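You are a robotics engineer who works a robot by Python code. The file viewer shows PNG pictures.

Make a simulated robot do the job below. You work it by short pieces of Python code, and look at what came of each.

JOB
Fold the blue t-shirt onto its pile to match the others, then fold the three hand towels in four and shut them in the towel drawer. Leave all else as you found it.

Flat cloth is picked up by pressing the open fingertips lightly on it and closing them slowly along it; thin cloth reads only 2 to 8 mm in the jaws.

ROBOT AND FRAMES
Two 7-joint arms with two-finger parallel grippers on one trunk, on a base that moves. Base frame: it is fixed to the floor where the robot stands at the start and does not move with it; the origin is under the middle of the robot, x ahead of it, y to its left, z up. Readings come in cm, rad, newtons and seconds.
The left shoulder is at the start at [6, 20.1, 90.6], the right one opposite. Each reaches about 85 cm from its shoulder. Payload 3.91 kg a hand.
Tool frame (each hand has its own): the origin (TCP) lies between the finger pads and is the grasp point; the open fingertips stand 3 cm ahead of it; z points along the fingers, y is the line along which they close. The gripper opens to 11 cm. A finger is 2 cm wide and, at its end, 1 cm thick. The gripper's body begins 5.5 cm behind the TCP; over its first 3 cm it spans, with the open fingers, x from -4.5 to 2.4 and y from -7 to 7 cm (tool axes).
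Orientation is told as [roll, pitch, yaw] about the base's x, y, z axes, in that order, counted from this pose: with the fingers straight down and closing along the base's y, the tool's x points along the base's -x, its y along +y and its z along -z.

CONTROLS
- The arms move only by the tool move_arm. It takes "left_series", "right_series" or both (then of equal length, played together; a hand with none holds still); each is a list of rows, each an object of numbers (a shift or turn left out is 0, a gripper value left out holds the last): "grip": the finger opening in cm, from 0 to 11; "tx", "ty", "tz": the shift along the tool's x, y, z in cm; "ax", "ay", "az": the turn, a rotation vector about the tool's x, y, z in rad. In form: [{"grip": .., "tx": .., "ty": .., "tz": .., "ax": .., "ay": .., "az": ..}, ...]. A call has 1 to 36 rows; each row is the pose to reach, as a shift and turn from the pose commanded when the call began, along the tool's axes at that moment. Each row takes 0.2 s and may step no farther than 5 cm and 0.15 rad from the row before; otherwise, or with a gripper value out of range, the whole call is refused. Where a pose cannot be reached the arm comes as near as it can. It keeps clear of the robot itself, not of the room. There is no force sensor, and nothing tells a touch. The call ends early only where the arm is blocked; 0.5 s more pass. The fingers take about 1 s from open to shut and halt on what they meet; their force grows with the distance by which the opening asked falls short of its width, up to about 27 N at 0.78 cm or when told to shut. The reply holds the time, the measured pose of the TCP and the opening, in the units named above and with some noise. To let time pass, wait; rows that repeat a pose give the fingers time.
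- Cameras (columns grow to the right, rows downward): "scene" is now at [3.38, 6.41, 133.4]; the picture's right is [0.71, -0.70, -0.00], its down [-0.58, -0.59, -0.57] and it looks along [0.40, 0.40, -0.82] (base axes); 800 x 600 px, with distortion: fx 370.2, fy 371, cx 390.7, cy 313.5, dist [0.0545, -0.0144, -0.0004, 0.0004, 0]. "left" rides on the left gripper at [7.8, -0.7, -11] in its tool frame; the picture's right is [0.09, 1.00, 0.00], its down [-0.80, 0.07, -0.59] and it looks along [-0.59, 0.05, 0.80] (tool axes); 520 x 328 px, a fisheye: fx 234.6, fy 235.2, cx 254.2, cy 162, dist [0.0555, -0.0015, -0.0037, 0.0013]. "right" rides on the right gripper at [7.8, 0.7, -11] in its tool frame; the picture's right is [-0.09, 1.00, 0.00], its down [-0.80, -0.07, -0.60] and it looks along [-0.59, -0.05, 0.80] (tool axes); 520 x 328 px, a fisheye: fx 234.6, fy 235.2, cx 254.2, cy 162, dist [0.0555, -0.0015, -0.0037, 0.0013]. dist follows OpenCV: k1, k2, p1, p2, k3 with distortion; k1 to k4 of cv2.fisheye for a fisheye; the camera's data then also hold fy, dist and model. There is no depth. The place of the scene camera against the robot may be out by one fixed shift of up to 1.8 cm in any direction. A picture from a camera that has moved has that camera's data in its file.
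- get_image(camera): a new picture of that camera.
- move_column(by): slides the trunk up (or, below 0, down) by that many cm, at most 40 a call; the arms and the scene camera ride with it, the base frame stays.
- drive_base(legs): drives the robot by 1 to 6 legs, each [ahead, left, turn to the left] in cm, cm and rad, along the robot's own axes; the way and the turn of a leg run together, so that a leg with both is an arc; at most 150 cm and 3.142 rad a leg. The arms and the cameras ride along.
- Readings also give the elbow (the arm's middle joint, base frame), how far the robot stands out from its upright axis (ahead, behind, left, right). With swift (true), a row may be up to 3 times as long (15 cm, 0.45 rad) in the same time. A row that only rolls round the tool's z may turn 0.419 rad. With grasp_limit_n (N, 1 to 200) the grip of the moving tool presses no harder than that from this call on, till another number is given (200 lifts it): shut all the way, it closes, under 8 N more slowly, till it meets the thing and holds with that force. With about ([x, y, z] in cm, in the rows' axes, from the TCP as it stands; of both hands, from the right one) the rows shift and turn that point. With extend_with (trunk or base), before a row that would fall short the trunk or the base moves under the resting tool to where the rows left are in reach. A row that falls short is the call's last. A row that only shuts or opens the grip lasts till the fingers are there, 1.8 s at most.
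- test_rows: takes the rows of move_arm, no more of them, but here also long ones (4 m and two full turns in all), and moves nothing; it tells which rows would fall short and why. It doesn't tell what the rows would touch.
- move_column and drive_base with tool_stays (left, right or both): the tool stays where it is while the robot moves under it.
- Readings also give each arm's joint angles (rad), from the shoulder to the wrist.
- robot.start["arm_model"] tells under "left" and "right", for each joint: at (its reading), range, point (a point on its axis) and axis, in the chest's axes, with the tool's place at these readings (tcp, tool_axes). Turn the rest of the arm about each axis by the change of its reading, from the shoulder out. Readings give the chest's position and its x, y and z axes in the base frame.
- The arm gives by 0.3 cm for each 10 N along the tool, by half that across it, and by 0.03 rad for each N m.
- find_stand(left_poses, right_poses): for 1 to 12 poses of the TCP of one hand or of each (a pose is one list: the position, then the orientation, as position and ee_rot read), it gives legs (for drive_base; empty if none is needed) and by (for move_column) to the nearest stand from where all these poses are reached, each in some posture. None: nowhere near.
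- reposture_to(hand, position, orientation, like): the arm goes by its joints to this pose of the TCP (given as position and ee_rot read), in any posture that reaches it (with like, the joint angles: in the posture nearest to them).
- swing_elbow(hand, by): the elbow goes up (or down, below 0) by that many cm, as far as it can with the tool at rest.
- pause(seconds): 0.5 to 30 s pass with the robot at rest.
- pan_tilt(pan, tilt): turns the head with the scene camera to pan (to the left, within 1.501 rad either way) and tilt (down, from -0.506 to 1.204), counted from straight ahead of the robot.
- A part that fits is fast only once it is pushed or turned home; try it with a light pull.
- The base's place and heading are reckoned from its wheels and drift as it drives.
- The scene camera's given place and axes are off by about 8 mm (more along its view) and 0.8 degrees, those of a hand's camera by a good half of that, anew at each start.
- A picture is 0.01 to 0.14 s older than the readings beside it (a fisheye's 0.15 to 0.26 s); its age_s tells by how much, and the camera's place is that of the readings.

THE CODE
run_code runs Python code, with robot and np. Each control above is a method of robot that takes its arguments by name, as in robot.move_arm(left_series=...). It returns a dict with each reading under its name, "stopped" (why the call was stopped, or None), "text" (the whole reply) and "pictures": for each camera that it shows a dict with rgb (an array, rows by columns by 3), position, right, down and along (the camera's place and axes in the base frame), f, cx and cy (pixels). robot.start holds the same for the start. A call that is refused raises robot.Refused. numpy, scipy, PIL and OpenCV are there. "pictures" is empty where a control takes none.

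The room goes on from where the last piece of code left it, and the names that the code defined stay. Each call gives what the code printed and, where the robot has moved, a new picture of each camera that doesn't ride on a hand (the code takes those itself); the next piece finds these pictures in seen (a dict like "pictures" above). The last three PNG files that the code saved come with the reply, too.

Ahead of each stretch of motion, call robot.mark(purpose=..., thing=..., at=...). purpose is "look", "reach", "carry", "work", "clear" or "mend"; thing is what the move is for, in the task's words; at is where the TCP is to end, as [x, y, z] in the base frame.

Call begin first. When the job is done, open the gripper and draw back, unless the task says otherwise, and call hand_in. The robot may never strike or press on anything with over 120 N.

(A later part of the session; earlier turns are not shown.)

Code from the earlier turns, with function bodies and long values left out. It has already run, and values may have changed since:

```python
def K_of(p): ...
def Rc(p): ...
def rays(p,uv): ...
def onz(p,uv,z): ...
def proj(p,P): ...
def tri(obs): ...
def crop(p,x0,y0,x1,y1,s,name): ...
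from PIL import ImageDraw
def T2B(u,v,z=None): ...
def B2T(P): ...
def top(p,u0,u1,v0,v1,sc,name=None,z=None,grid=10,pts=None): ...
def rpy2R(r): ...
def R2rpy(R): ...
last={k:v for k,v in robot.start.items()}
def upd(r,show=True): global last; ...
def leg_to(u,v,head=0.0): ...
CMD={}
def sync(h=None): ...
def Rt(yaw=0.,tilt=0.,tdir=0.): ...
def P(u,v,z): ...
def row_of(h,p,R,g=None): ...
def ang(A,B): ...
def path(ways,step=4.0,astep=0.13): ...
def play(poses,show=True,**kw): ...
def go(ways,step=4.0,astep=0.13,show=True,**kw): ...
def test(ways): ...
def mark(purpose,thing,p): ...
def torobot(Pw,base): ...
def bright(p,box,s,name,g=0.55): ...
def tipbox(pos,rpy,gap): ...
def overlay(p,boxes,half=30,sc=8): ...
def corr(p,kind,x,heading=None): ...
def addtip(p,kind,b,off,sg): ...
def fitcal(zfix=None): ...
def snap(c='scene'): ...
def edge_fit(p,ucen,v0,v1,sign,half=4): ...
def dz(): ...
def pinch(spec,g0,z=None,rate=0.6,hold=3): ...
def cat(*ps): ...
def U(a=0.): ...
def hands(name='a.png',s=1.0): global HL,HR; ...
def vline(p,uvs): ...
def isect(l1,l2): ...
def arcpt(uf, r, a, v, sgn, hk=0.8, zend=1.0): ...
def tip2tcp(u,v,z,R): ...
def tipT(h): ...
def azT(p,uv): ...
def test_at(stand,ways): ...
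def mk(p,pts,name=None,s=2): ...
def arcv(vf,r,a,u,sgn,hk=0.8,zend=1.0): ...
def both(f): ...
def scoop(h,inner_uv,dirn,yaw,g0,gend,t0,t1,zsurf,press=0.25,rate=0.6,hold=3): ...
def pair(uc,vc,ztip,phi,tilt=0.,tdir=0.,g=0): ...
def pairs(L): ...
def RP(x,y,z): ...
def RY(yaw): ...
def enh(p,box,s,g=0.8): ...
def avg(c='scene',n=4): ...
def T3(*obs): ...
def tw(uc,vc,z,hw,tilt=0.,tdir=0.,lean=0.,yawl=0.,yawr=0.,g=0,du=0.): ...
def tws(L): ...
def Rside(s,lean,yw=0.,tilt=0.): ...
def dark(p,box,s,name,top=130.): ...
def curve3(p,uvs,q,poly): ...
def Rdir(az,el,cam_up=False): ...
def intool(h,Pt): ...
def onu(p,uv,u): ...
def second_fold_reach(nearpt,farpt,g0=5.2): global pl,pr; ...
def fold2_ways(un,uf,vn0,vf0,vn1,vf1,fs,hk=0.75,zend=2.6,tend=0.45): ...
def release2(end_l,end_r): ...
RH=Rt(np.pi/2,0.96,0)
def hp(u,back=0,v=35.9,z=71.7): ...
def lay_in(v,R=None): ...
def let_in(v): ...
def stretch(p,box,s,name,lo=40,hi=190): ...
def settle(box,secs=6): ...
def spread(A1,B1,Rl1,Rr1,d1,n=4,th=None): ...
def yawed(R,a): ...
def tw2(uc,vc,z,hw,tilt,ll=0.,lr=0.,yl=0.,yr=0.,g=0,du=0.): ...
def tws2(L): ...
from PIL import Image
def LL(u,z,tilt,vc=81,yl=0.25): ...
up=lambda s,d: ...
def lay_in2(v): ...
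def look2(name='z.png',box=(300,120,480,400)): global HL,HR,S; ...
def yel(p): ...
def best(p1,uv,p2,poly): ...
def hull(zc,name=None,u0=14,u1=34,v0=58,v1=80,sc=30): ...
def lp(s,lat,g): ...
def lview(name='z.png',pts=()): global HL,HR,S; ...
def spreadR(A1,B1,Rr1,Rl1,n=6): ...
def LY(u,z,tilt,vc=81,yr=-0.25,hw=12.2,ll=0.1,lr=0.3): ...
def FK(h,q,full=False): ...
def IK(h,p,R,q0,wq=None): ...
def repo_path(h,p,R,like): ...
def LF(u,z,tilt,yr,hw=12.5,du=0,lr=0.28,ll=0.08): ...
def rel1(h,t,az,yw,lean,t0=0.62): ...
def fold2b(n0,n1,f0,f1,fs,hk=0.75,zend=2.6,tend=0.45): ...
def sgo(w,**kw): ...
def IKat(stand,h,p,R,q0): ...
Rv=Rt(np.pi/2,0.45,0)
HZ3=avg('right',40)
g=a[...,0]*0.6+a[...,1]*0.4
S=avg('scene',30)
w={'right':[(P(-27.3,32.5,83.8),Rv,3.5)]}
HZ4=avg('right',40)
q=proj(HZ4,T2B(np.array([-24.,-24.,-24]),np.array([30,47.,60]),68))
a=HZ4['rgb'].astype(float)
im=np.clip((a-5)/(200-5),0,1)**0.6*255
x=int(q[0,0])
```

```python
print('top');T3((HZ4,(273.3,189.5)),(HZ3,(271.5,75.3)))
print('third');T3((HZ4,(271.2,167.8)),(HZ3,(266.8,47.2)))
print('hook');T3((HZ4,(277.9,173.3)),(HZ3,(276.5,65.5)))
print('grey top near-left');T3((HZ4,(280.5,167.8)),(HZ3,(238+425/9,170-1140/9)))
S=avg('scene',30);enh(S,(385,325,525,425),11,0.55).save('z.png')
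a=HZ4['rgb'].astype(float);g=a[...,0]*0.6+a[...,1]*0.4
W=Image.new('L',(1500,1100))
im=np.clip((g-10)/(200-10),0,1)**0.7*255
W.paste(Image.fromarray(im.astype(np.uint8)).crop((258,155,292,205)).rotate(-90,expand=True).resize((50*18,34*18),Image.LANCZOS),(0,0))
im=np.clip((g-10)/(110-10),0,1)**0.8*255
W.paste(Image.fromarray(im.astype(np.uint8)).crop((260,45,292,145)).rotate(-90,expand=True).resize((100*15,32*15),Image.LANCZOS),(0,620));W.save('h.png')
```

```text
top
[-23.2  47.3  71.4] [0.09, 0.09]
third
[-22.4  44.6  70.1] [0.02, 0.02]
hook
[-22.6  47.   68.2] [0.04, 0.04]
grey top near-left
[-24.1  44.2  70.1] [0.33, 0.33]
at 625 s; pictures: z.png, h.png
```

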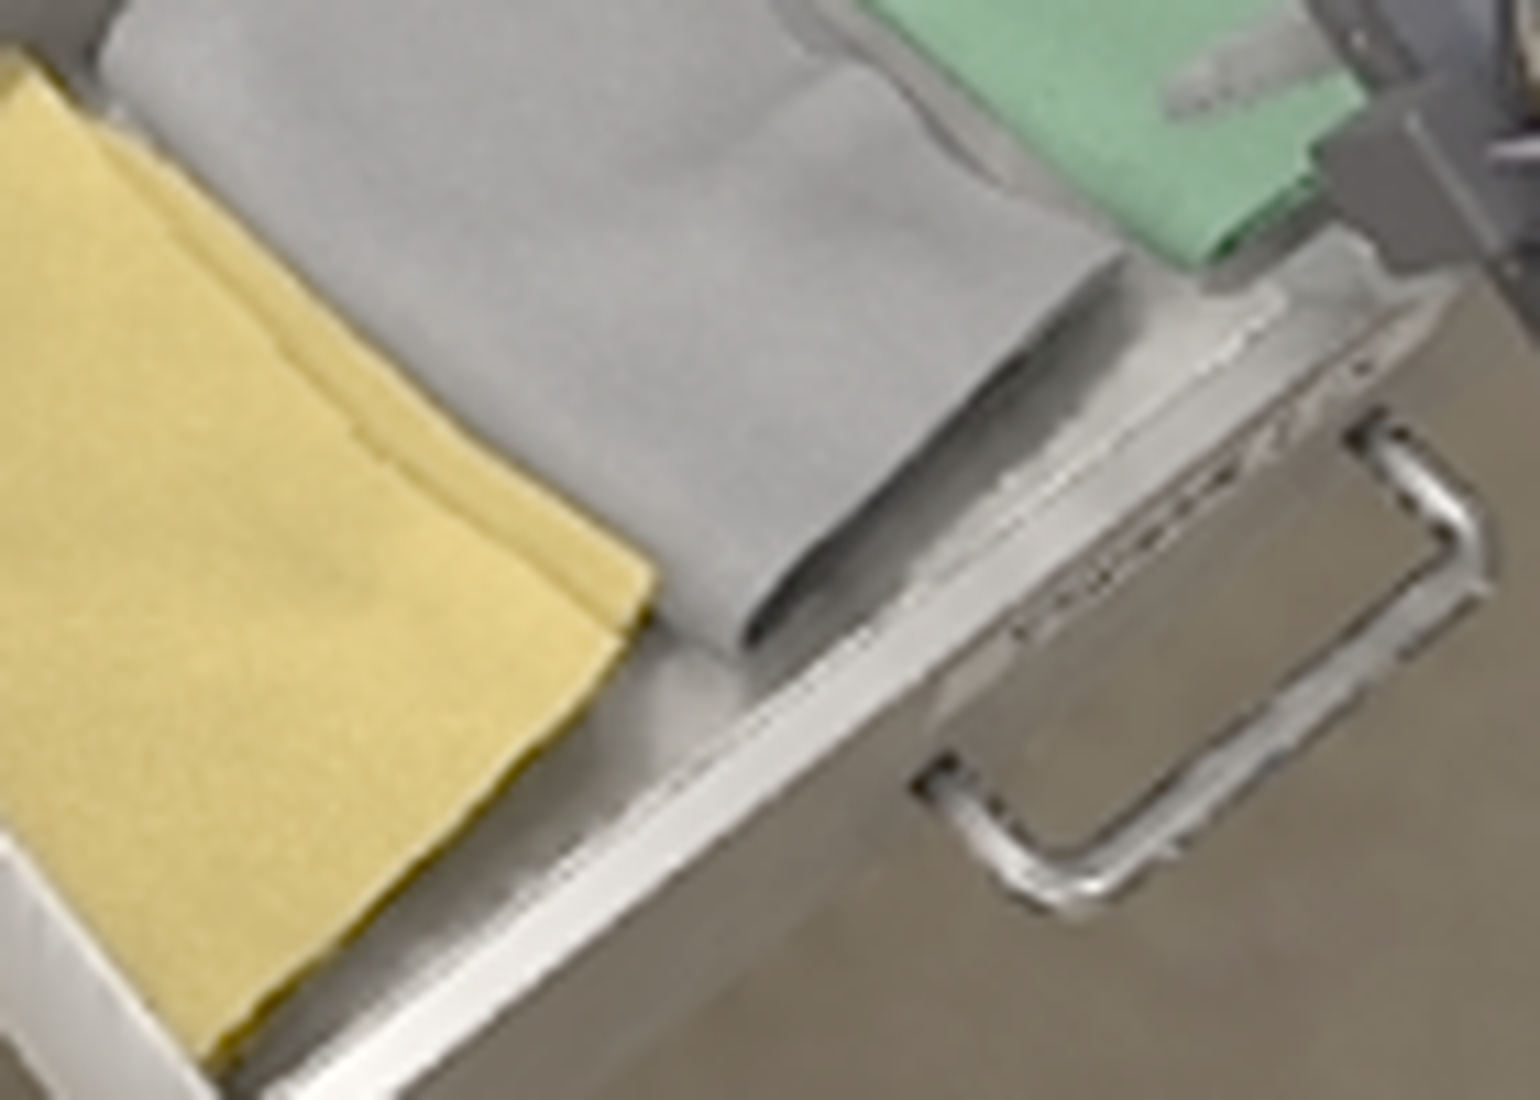

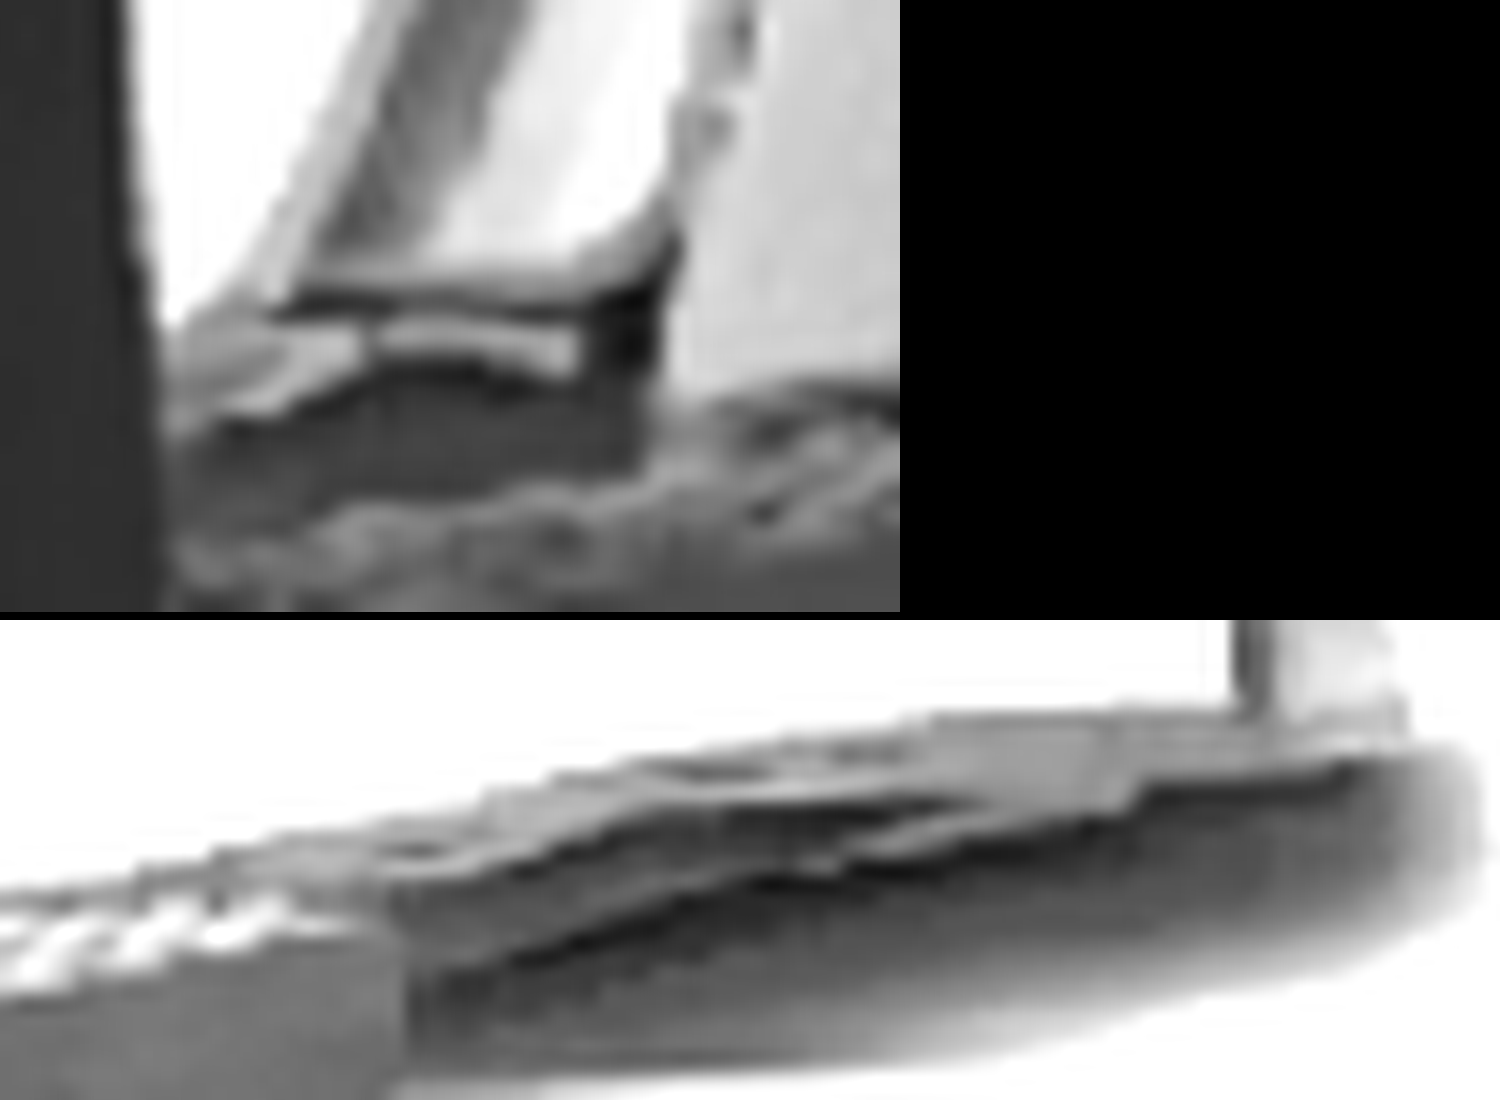

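```python
Rp=Rt(np.pi/2,-0.18,0)
w={'right':[(P(-22,44,83),Rt(np.pi/2,0.05,0),1.6),(tip2tcp(-21.2,48.8,74,Rp),Rp,1.2),(tip2tcp(-21.4,48.6,69.4,Rp),Rp,1.2)]}
mark('mend','yellow hand towel',w['right'][-1][0])
r=sgo(w,step=[3,2.2,0.9])
Hp=avg('right',3);enh(Hp,(140,20,380,200),5,0.7).save('h.png')
```

```text
t 628.5 stopped None base [-24.78, 79.15, -0.378] chest z 114.23
  left T [  4.1  77.1 104.1] rot [-0.    0.   -2.38] gap 3.43 q [-0.14  0.61 -0.16  1.54 -0.31  1.02 -1.83]
  right T [-20.9  48.6  72.4] rot [ 0.18 -0.    1.73] gap 1.17 q [-0.29  1.42 -0.41  1.48  0.01  0.5  -1.92]
at 629 s; pictures: scene, h.png
```

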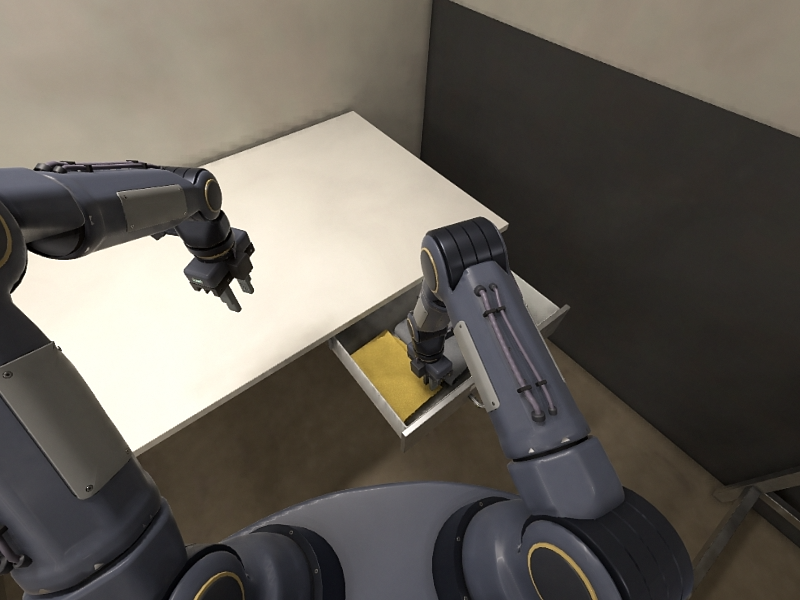

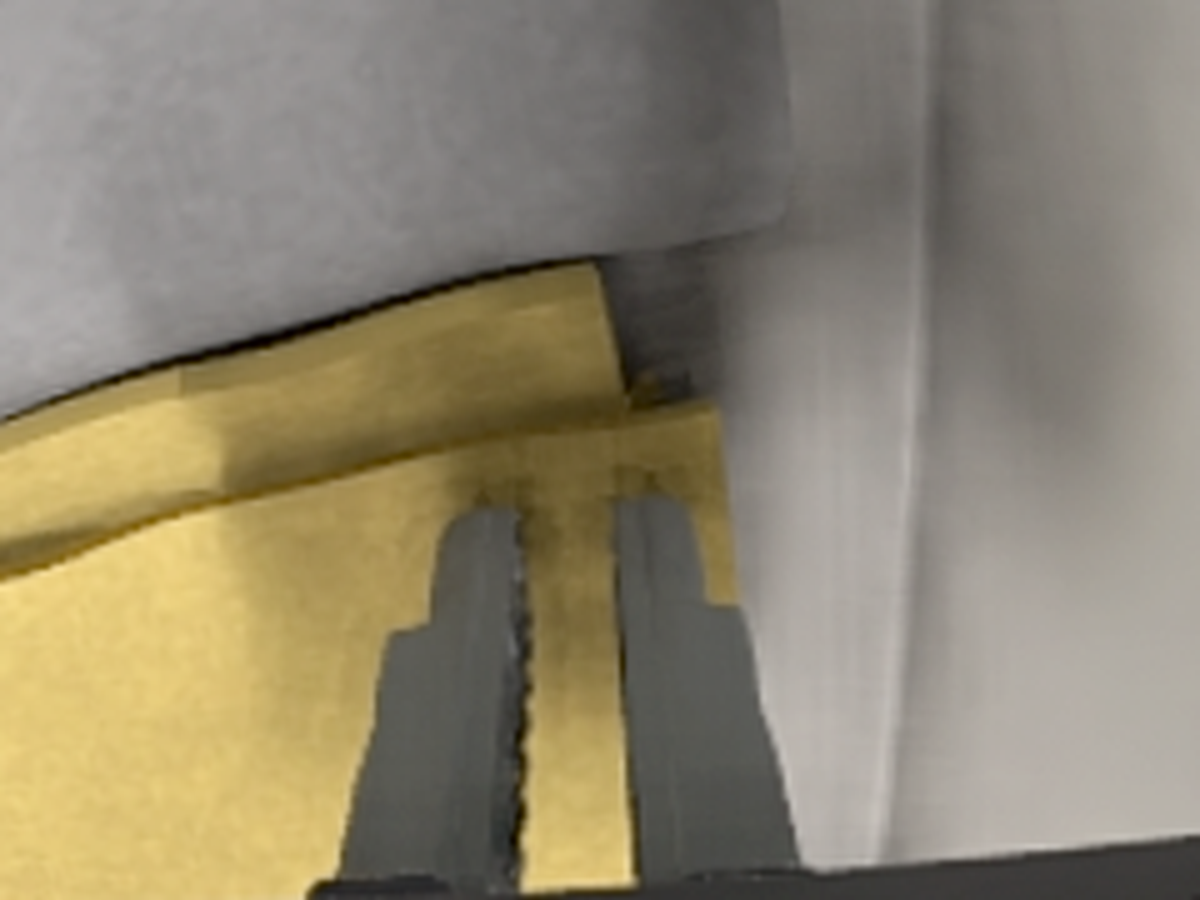

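```python
w={'right':[(tip2tcp(-21.2,48.6,74,Rp),Rp,1.2),(P(-22.5,47,82),Rt(np.pi/2,0.1,0),2),(P(-27.3,44.5,84),Rv,3.0)]}
mark('reach','towel drawer',hp(-34))
r=sgo(w,step=[1.5,2.5,2.5])
HZ5=avg('right',20);S=avg('scene',20)
q=proj(HZ5,T2B(np.array([-24.,-24.,-24]),np.array([38,47.,60]),68));print(q)
a=HZ5['rgb'].astype(float);im=np.clip((a-5)/(200-5),0,1)**0.6*255
x=int(q[1,0])
Image.fromarray(im.astype(np.uint8)).crop((x-50,0,x+40,170)).rotate(-90,expand=True).resize((170*9,90*9),Image.LANCZOS).save('h.png')
enh(S,(340,270,540,440),7,0.7).save('z.png')
top(HZ5,-42,-24,26,52,40,'t1.png',71.7,2)
```

```text
t 631.0 stopped None base [-24.78, 79.15, -0.378] chest z 114.2
  left T [  4.1  77.1 104.1] rot [-0.    0.   -2.38] gap 3.43 q [-0.14  0.61 -0.16  1.53 -0.31  1.02 -1.83]
  right T [-27.4  44.4  84.1] rot [-0.45  0.    1.73] gap 2.96 q [ 0.27  0.86 -0.06  2.16 -0.26 -0.28 -2.22]
[[287.12438708  20.31599323]
 [289.61486502  96.73074057]
 [289.90284613 178.47904237]]
at 631 s; pictures: scene, h.png, z.png, t1.png
```

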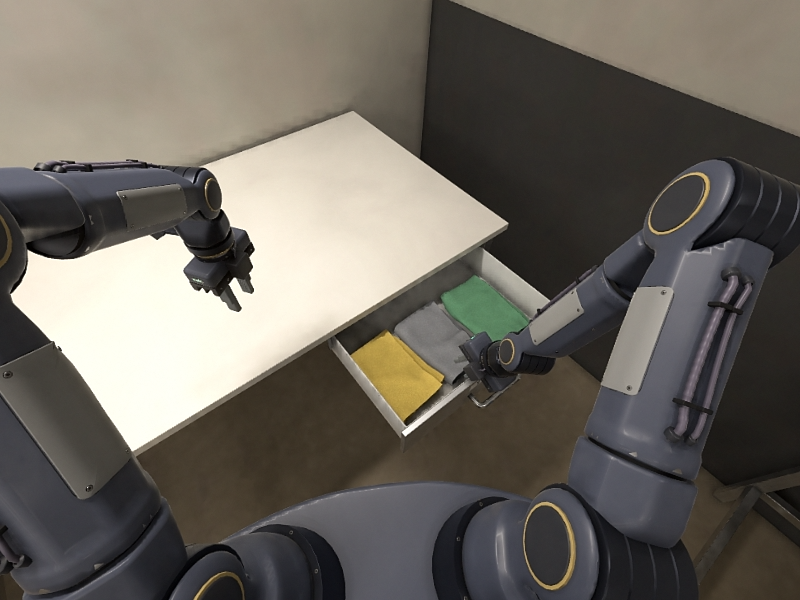

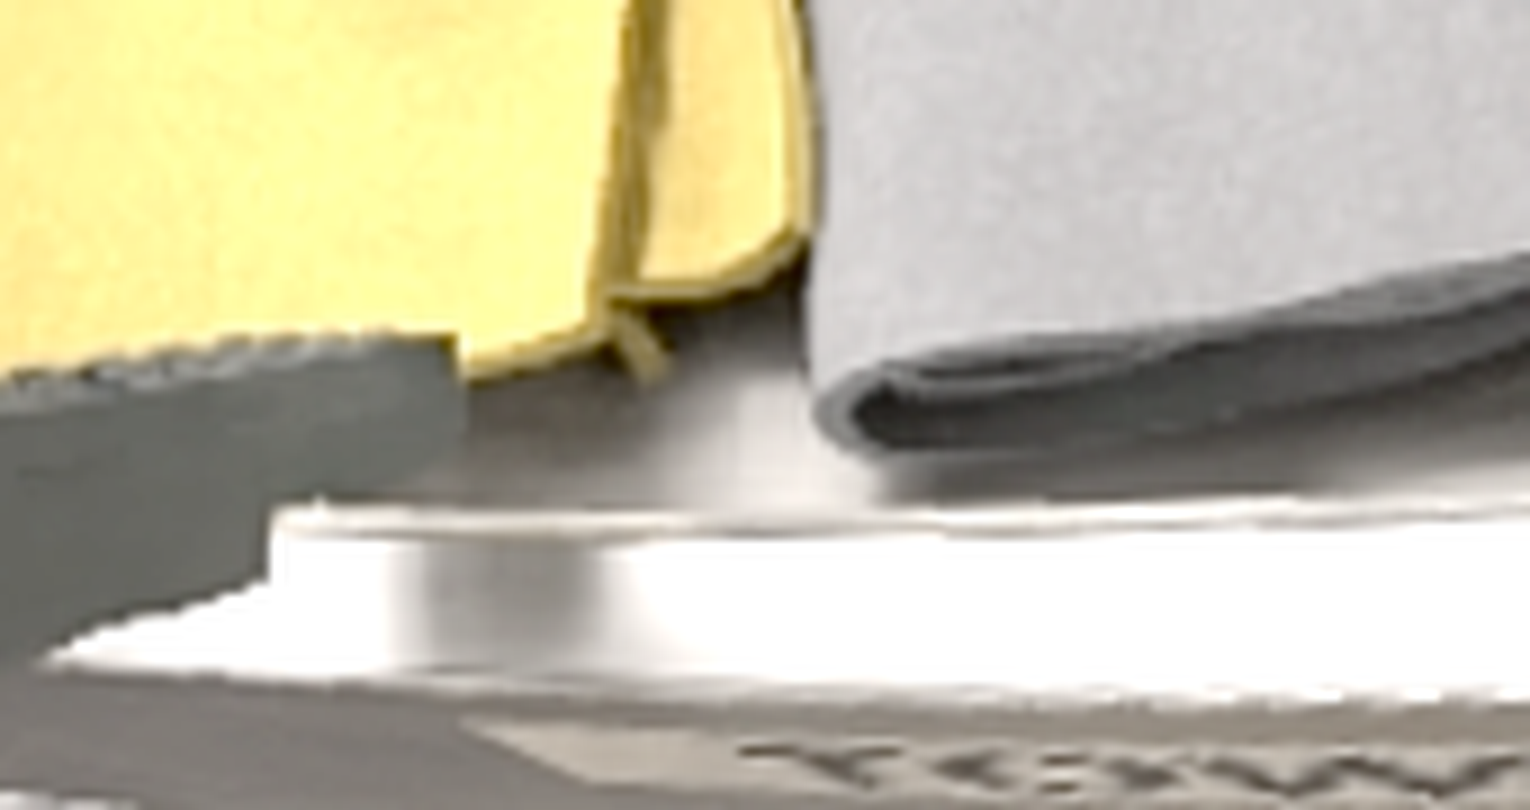

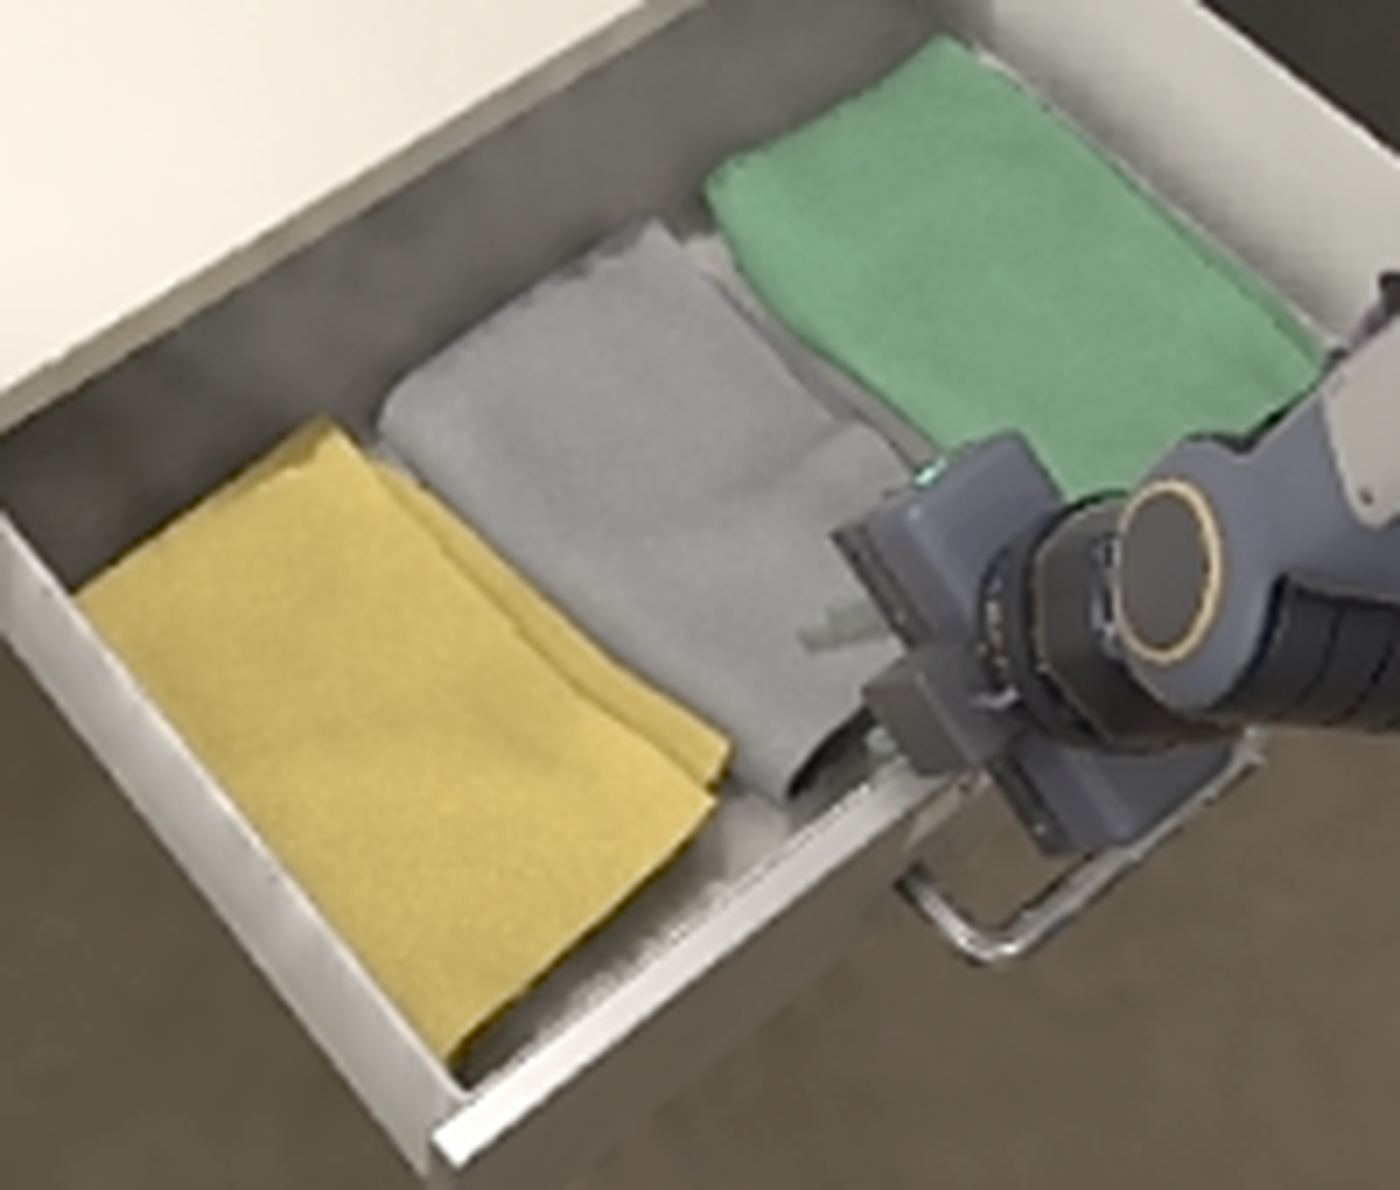

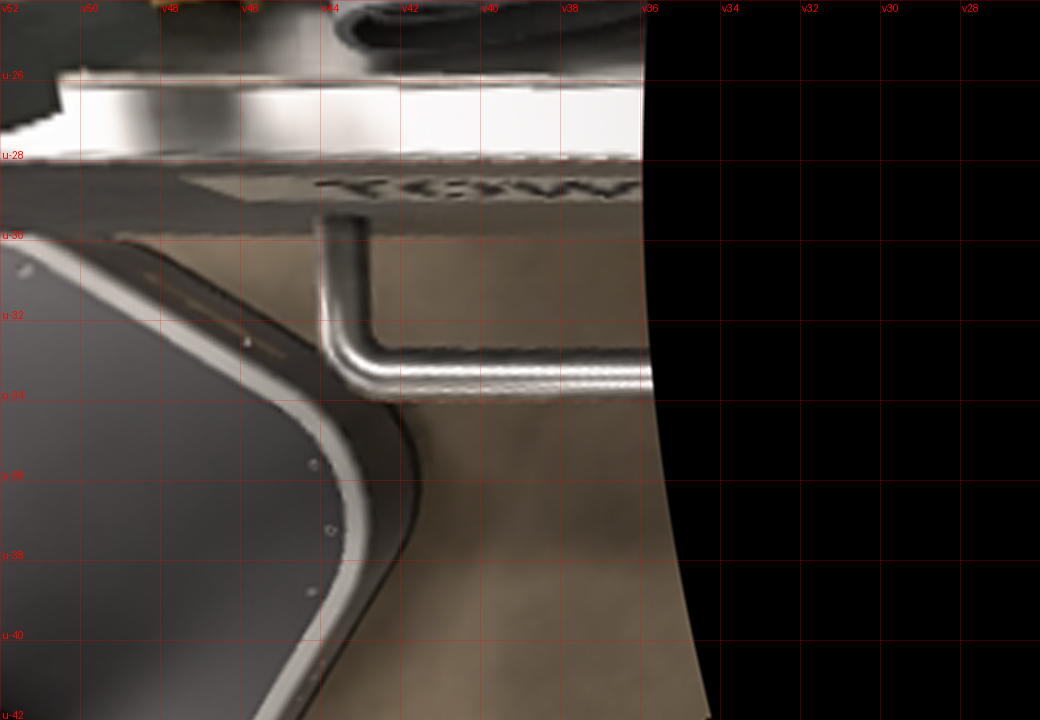

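```python
uh=-33.4
w={'right':[(P(-36,39.5,84.5),Rt(np.pi/2,0.7,0),3.4),(hp(uh,6.5),RH,3.4),(hp(uh,3.5),RH,3.4)]}
print(test({'right':w['right']+[(hp(uh),RH,3.4),(hp(-3.4),RH,3.4),(hp(-3.4,8),RH,3.4)]}))
mark('reach','towel drawer',hp(uh))
r=sgo(w,step=[3,3,1.5])
HR=avg('right',3);im=enh(HR,(130,0,390,220),5,0.7);dd=ImageDraw.Draw(im)
for vv in(30,33,35.9,39,42):
    x,y=(proj(HR,np.array([P(uh,vv,71.7)]))[0]+0.5-[130,0])*5;dd.ellipse([x-4,y-4,x+4,y+4],outline=(255,0,0))
im.save('h.png')
```

```text
every row is in reach
t 633.4 stopped None base [-24.78, 79.15, -0.378] chest z 114.1
  left T [  4.   77.  104.2] rot [-0.    0.01 -2.38] gap 3.43 q [-0.13  0.62 -0.16  1.53 -0.31  1.02 -1.83]
  right T [-37.3  35.9  74.4] rot [-0.96 -0.01  1.73] gap 3.33 q [ 1.41  1.26  0.42  1.82 -1.74 -0.43 -1.79]
at 633 s; pictures: scene, h.png
```

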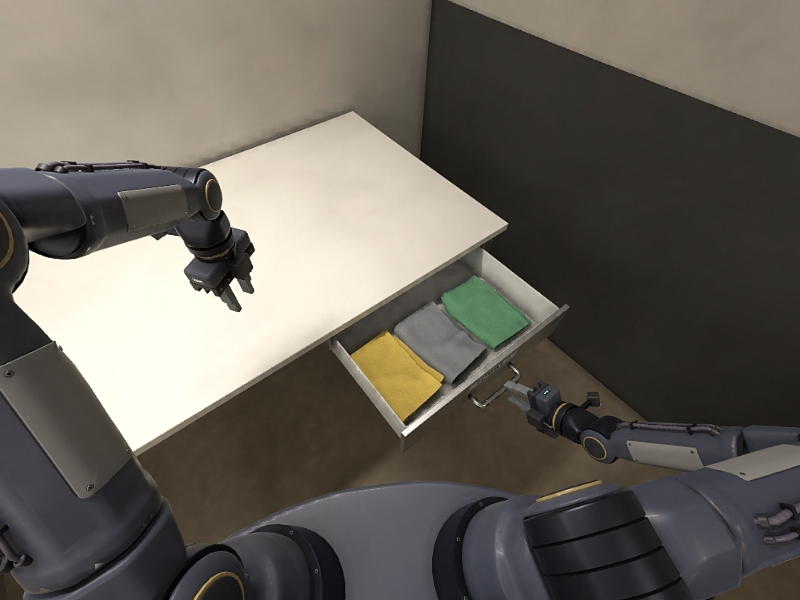

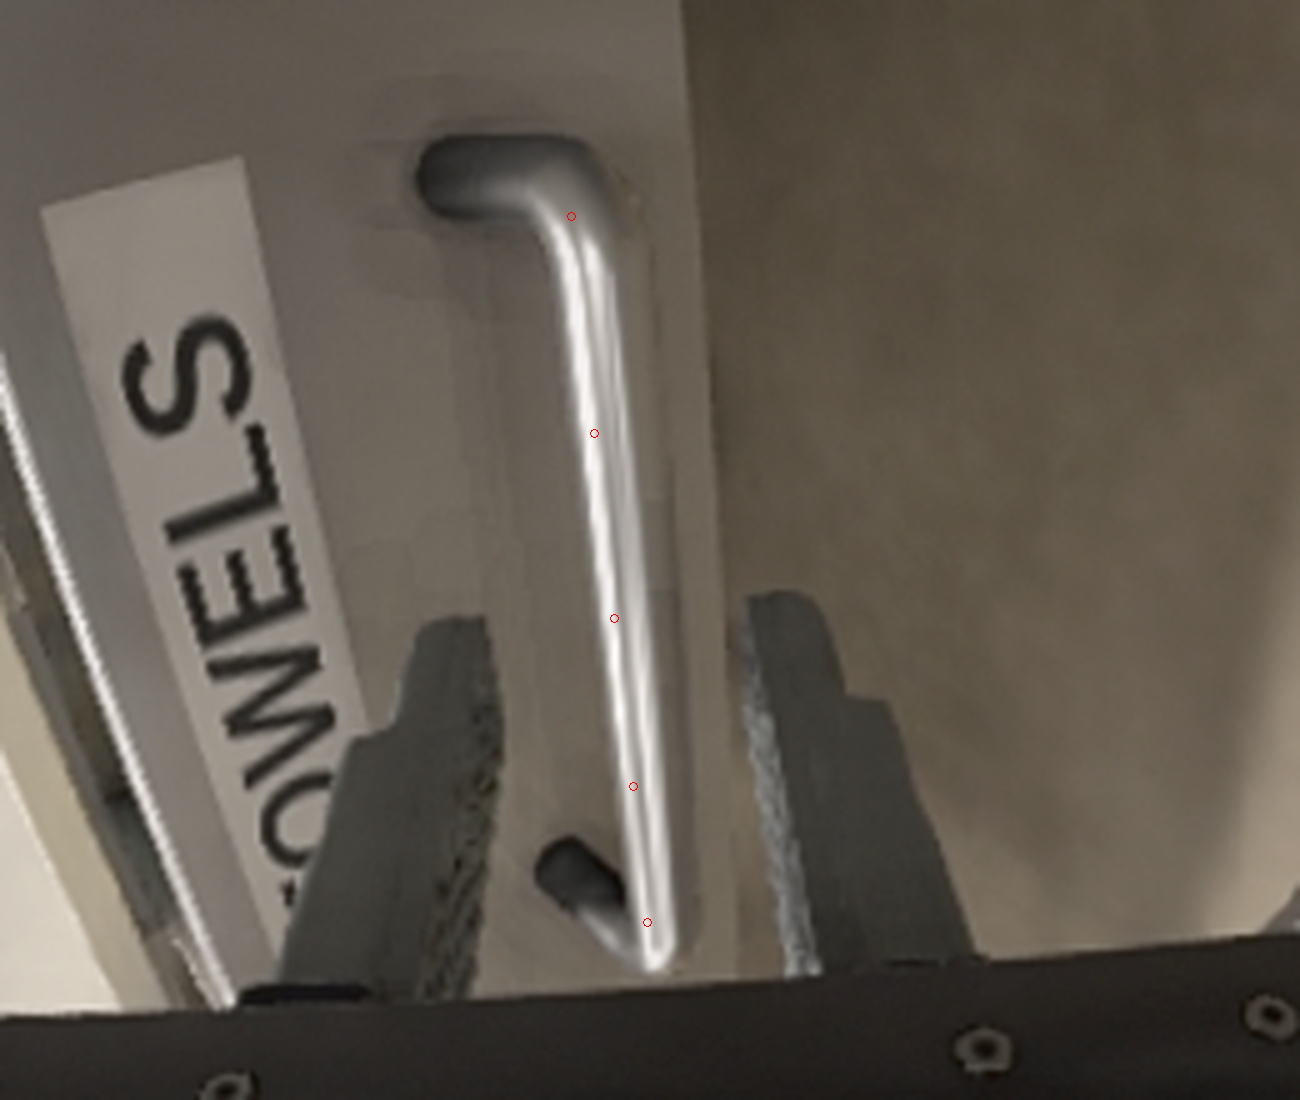

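```python
SF=avg('scene',12);top(SF,-32,6,5,68,18,'t1.png',68.8,10)
r=sgo({'right':[(hp(uh,0,35.9,71.6),RH,3.4)]},step=1.5,show=False)
r=play({'right':[(hp(uh,0,35.9,71.6),RH,0)]})
mark('work','towel drawer',hp(-3.4))
w={'right':[(hp(-32,0,35.9,71.6),RH,0),(hp(-8,0,35.9,71.6),RH,0),(hp(-4.9,0,35.9,71.6),RH,0)]}
r=sgo(w,step=[0.8,2.0,1.0])
HR=avg('right',3);enh(HR,(60,0,460,240),3.6,0.6).save('h.png')
```

```text
t 635.3 stopped None base [-24.78, 79.15, -0.378] chest z 114.1
  left T [  4.   77.  104.2] rot [-0.    0.01 -2.38] gap 3.43 q [-0.13  0.62 -0.16  1.53 -0.31  1.02 -1.83]
  right T [-34.6  35.9  72.3] rot [-0.96 -0.    1.73] gap 1.42 q [ 1.38  1.37  0.46  1.75 -1.69 -0.38 -1.85]
t 639.4 stopped None base [-24.78, 79.15, -0.378] chest z 114.21
  left T [  4.1  77.  104.1] rot [-0.    0.   -2.38] gap 3.43 q [-0.14  0.61 -0.16  1.54 -0.31  1.02 -1.83]
  right T [-5.9 35.8 72.2] rot [-0.96  0.    1.74] gap 1.42 q [ 0.72  1.62  0.62  1.2  -1.   -0.14 -2.13]
at 639 s; pictures: scene, t1.png, h.png
```

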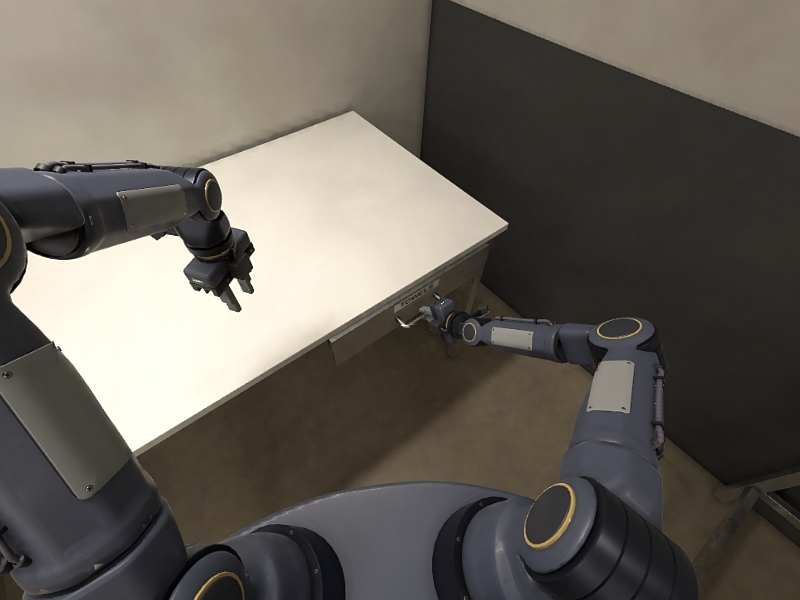

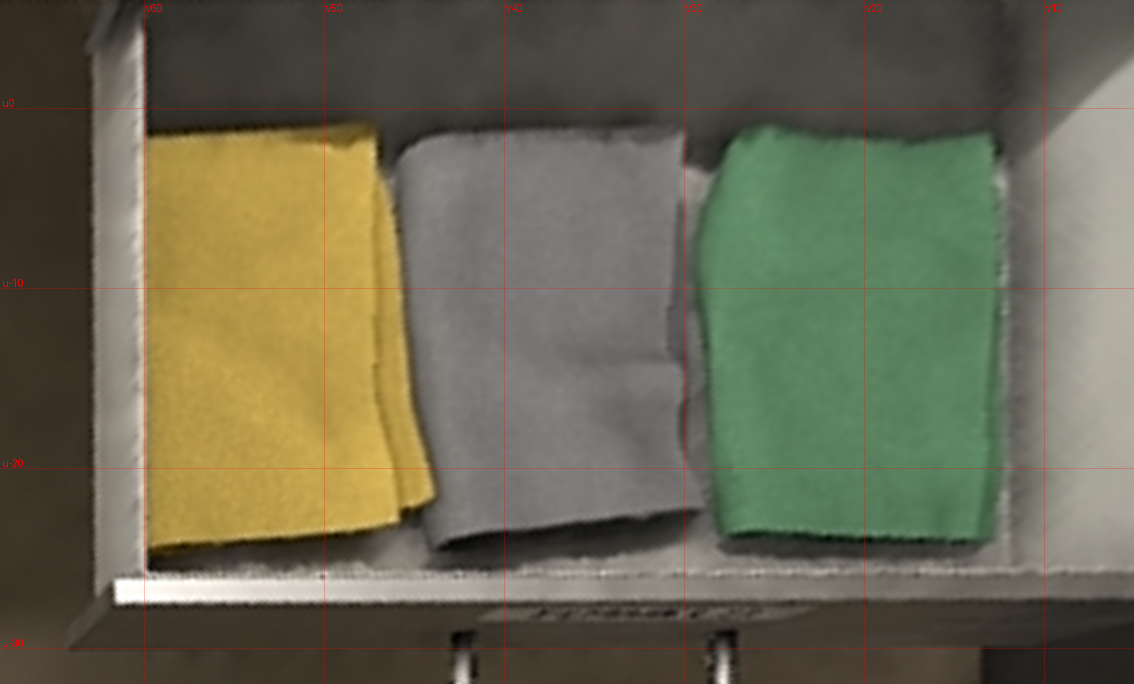

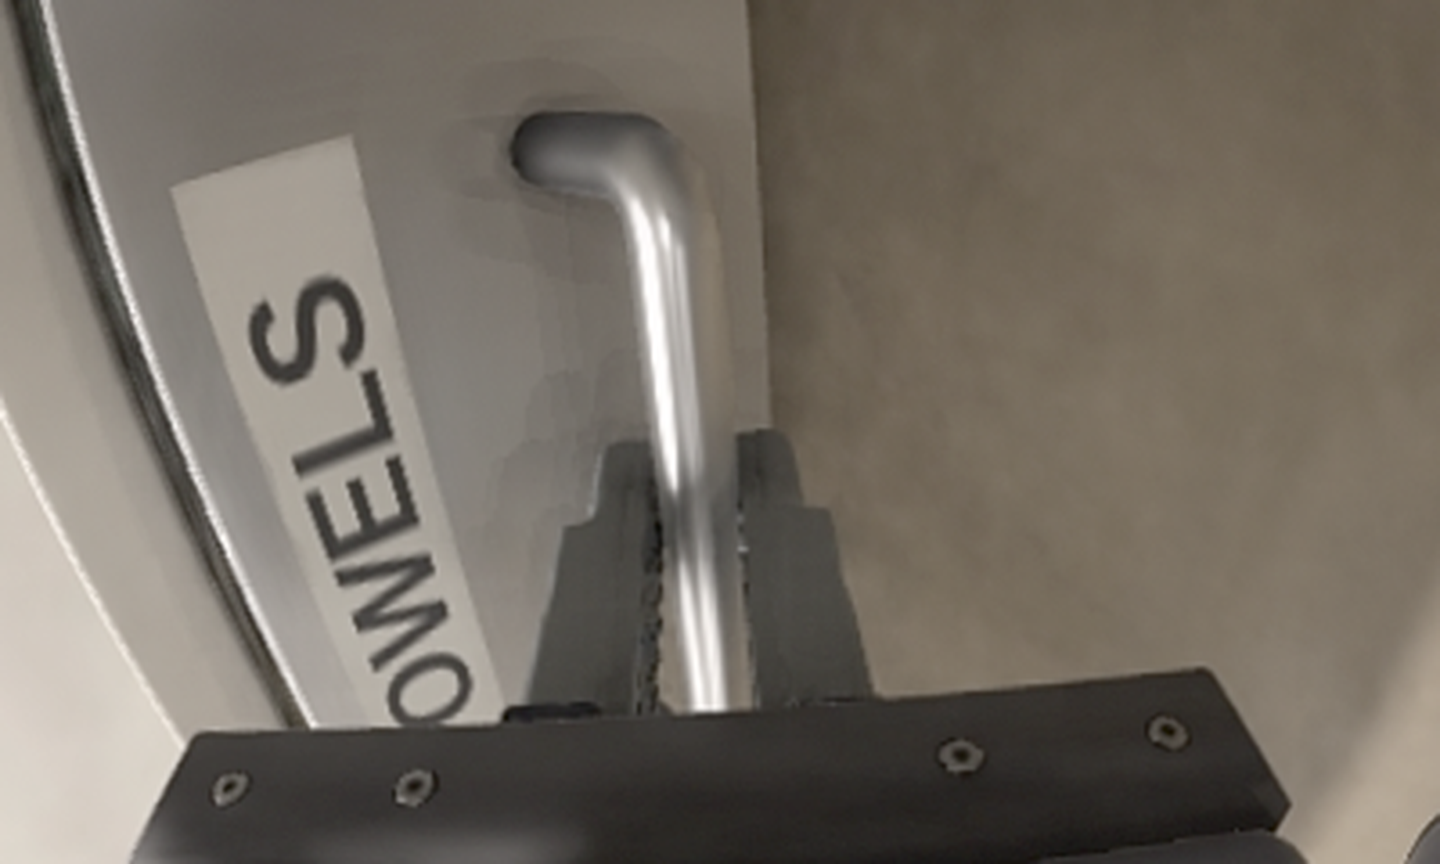

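```python
r=sgo({'right':[(hp(-2.95,0,35.9,71.6),RH,0)]},step=0.4)
pm=B2T(np.array(last['right_position']));pc_=B2T(CMD['right'][0]);print(pm.round(2),pc_.round(2))
HRc=avg('right',6);enh(HRc,(60,0,460,240),3.6,0.6).save('h.png')
```

```text
t 640.6 stopped None base [-24.8, 79.15, -0.378] chest z 114.21
  left T [  4.   77.  104.2] rot [-0.    0.01 -2.38] gap 3.43 q [-0.14  0.61 -0.16  1.54 -0.31  1.02 -1.83]
  right T [-4.5 35.8 72.2] rot [-0.96 -0.    1.74] gap 1.42 q [ 0.69  1.65  0.65  1.15 -1.02 -0.11 -2.12]
[-4.51 35.83 72.17] [-4.01 35.9  72.35]
at 641 s; pictures: scene, h.png
```

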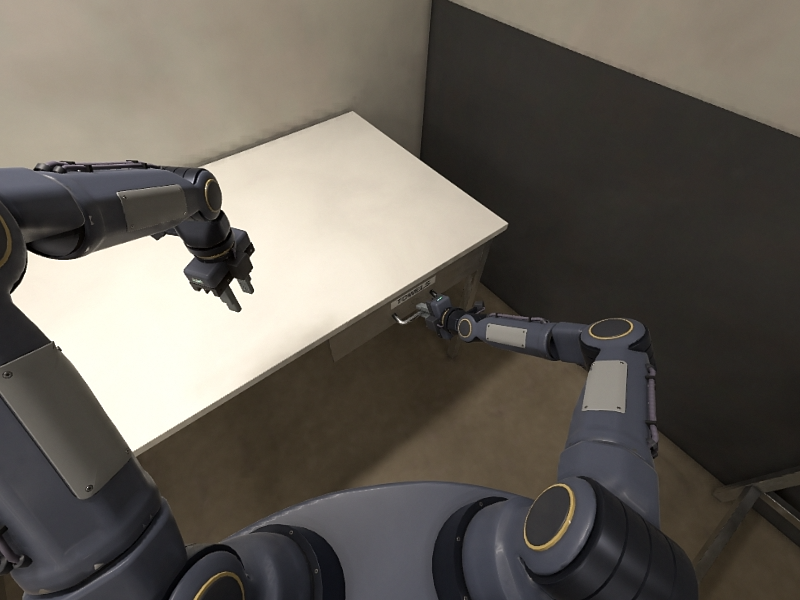

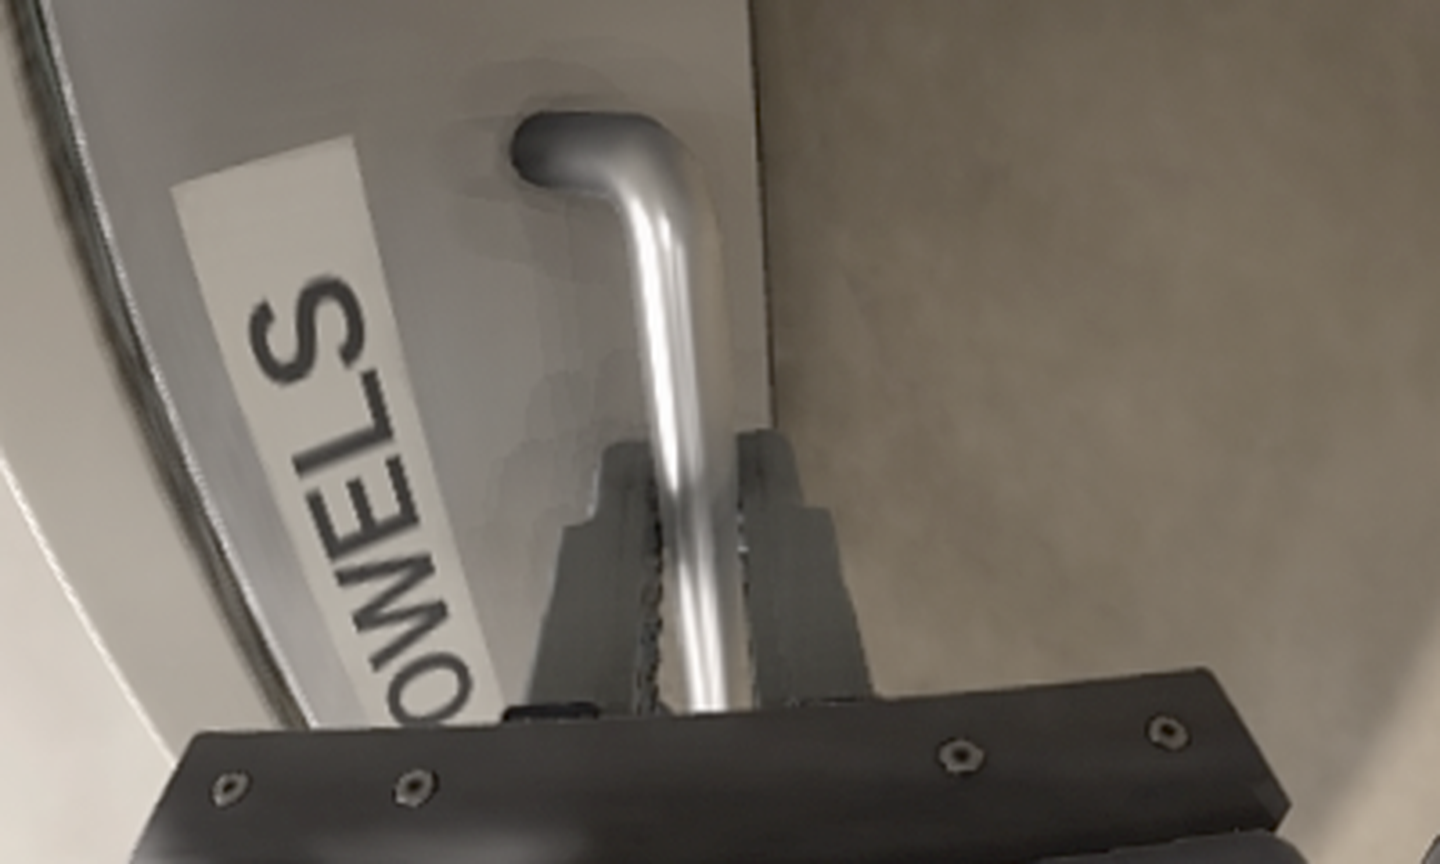

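```python
pend=P(-22,40,90)
mark('clear','towel drawer',pend)
p0=hp(-3.4,0,35.9,71.55)
r=play({'right':[(p0,RH,1.8),(p0,RH,2.8),(p0,RH,3.5),(p0,RH,3.5)]},False)
r=sgo({'right':[(hp(-3.4,5,35.9,71.6),RH,3.5),(hp(-5,12),RH,5),(pend,Rt(np.pi/2,0.6,0),6)]},step=[1.3,3,3])
S=avg('scene',8);enh(S,(310,220,530,380),6.5,0.55).save('z.png')
HR=avg('right',4);HL=avg('left',4);enh(HR,(0,0,520,328),2.8,0.6).save('h.png')
```

```text
t 644.6 stopped None base [-24.78, 79.15, -0.378] chest z 113.99
  left T [  4.   77.1 104. ] rot [-0.    0.   -2.38] gap 3.43 q [-0.14  0.61 -0.16  1.53 -0.31  1.03 -1.83]
  right T [-22.   39.9  90. ] rot [-0.6  -0.    1.73] gap 5.96 q [ 0.44  0.74  0.17  2.03 -0.43 -0.11 -2.12]
at 645 s; pictures: scene, z.png, h.png
```

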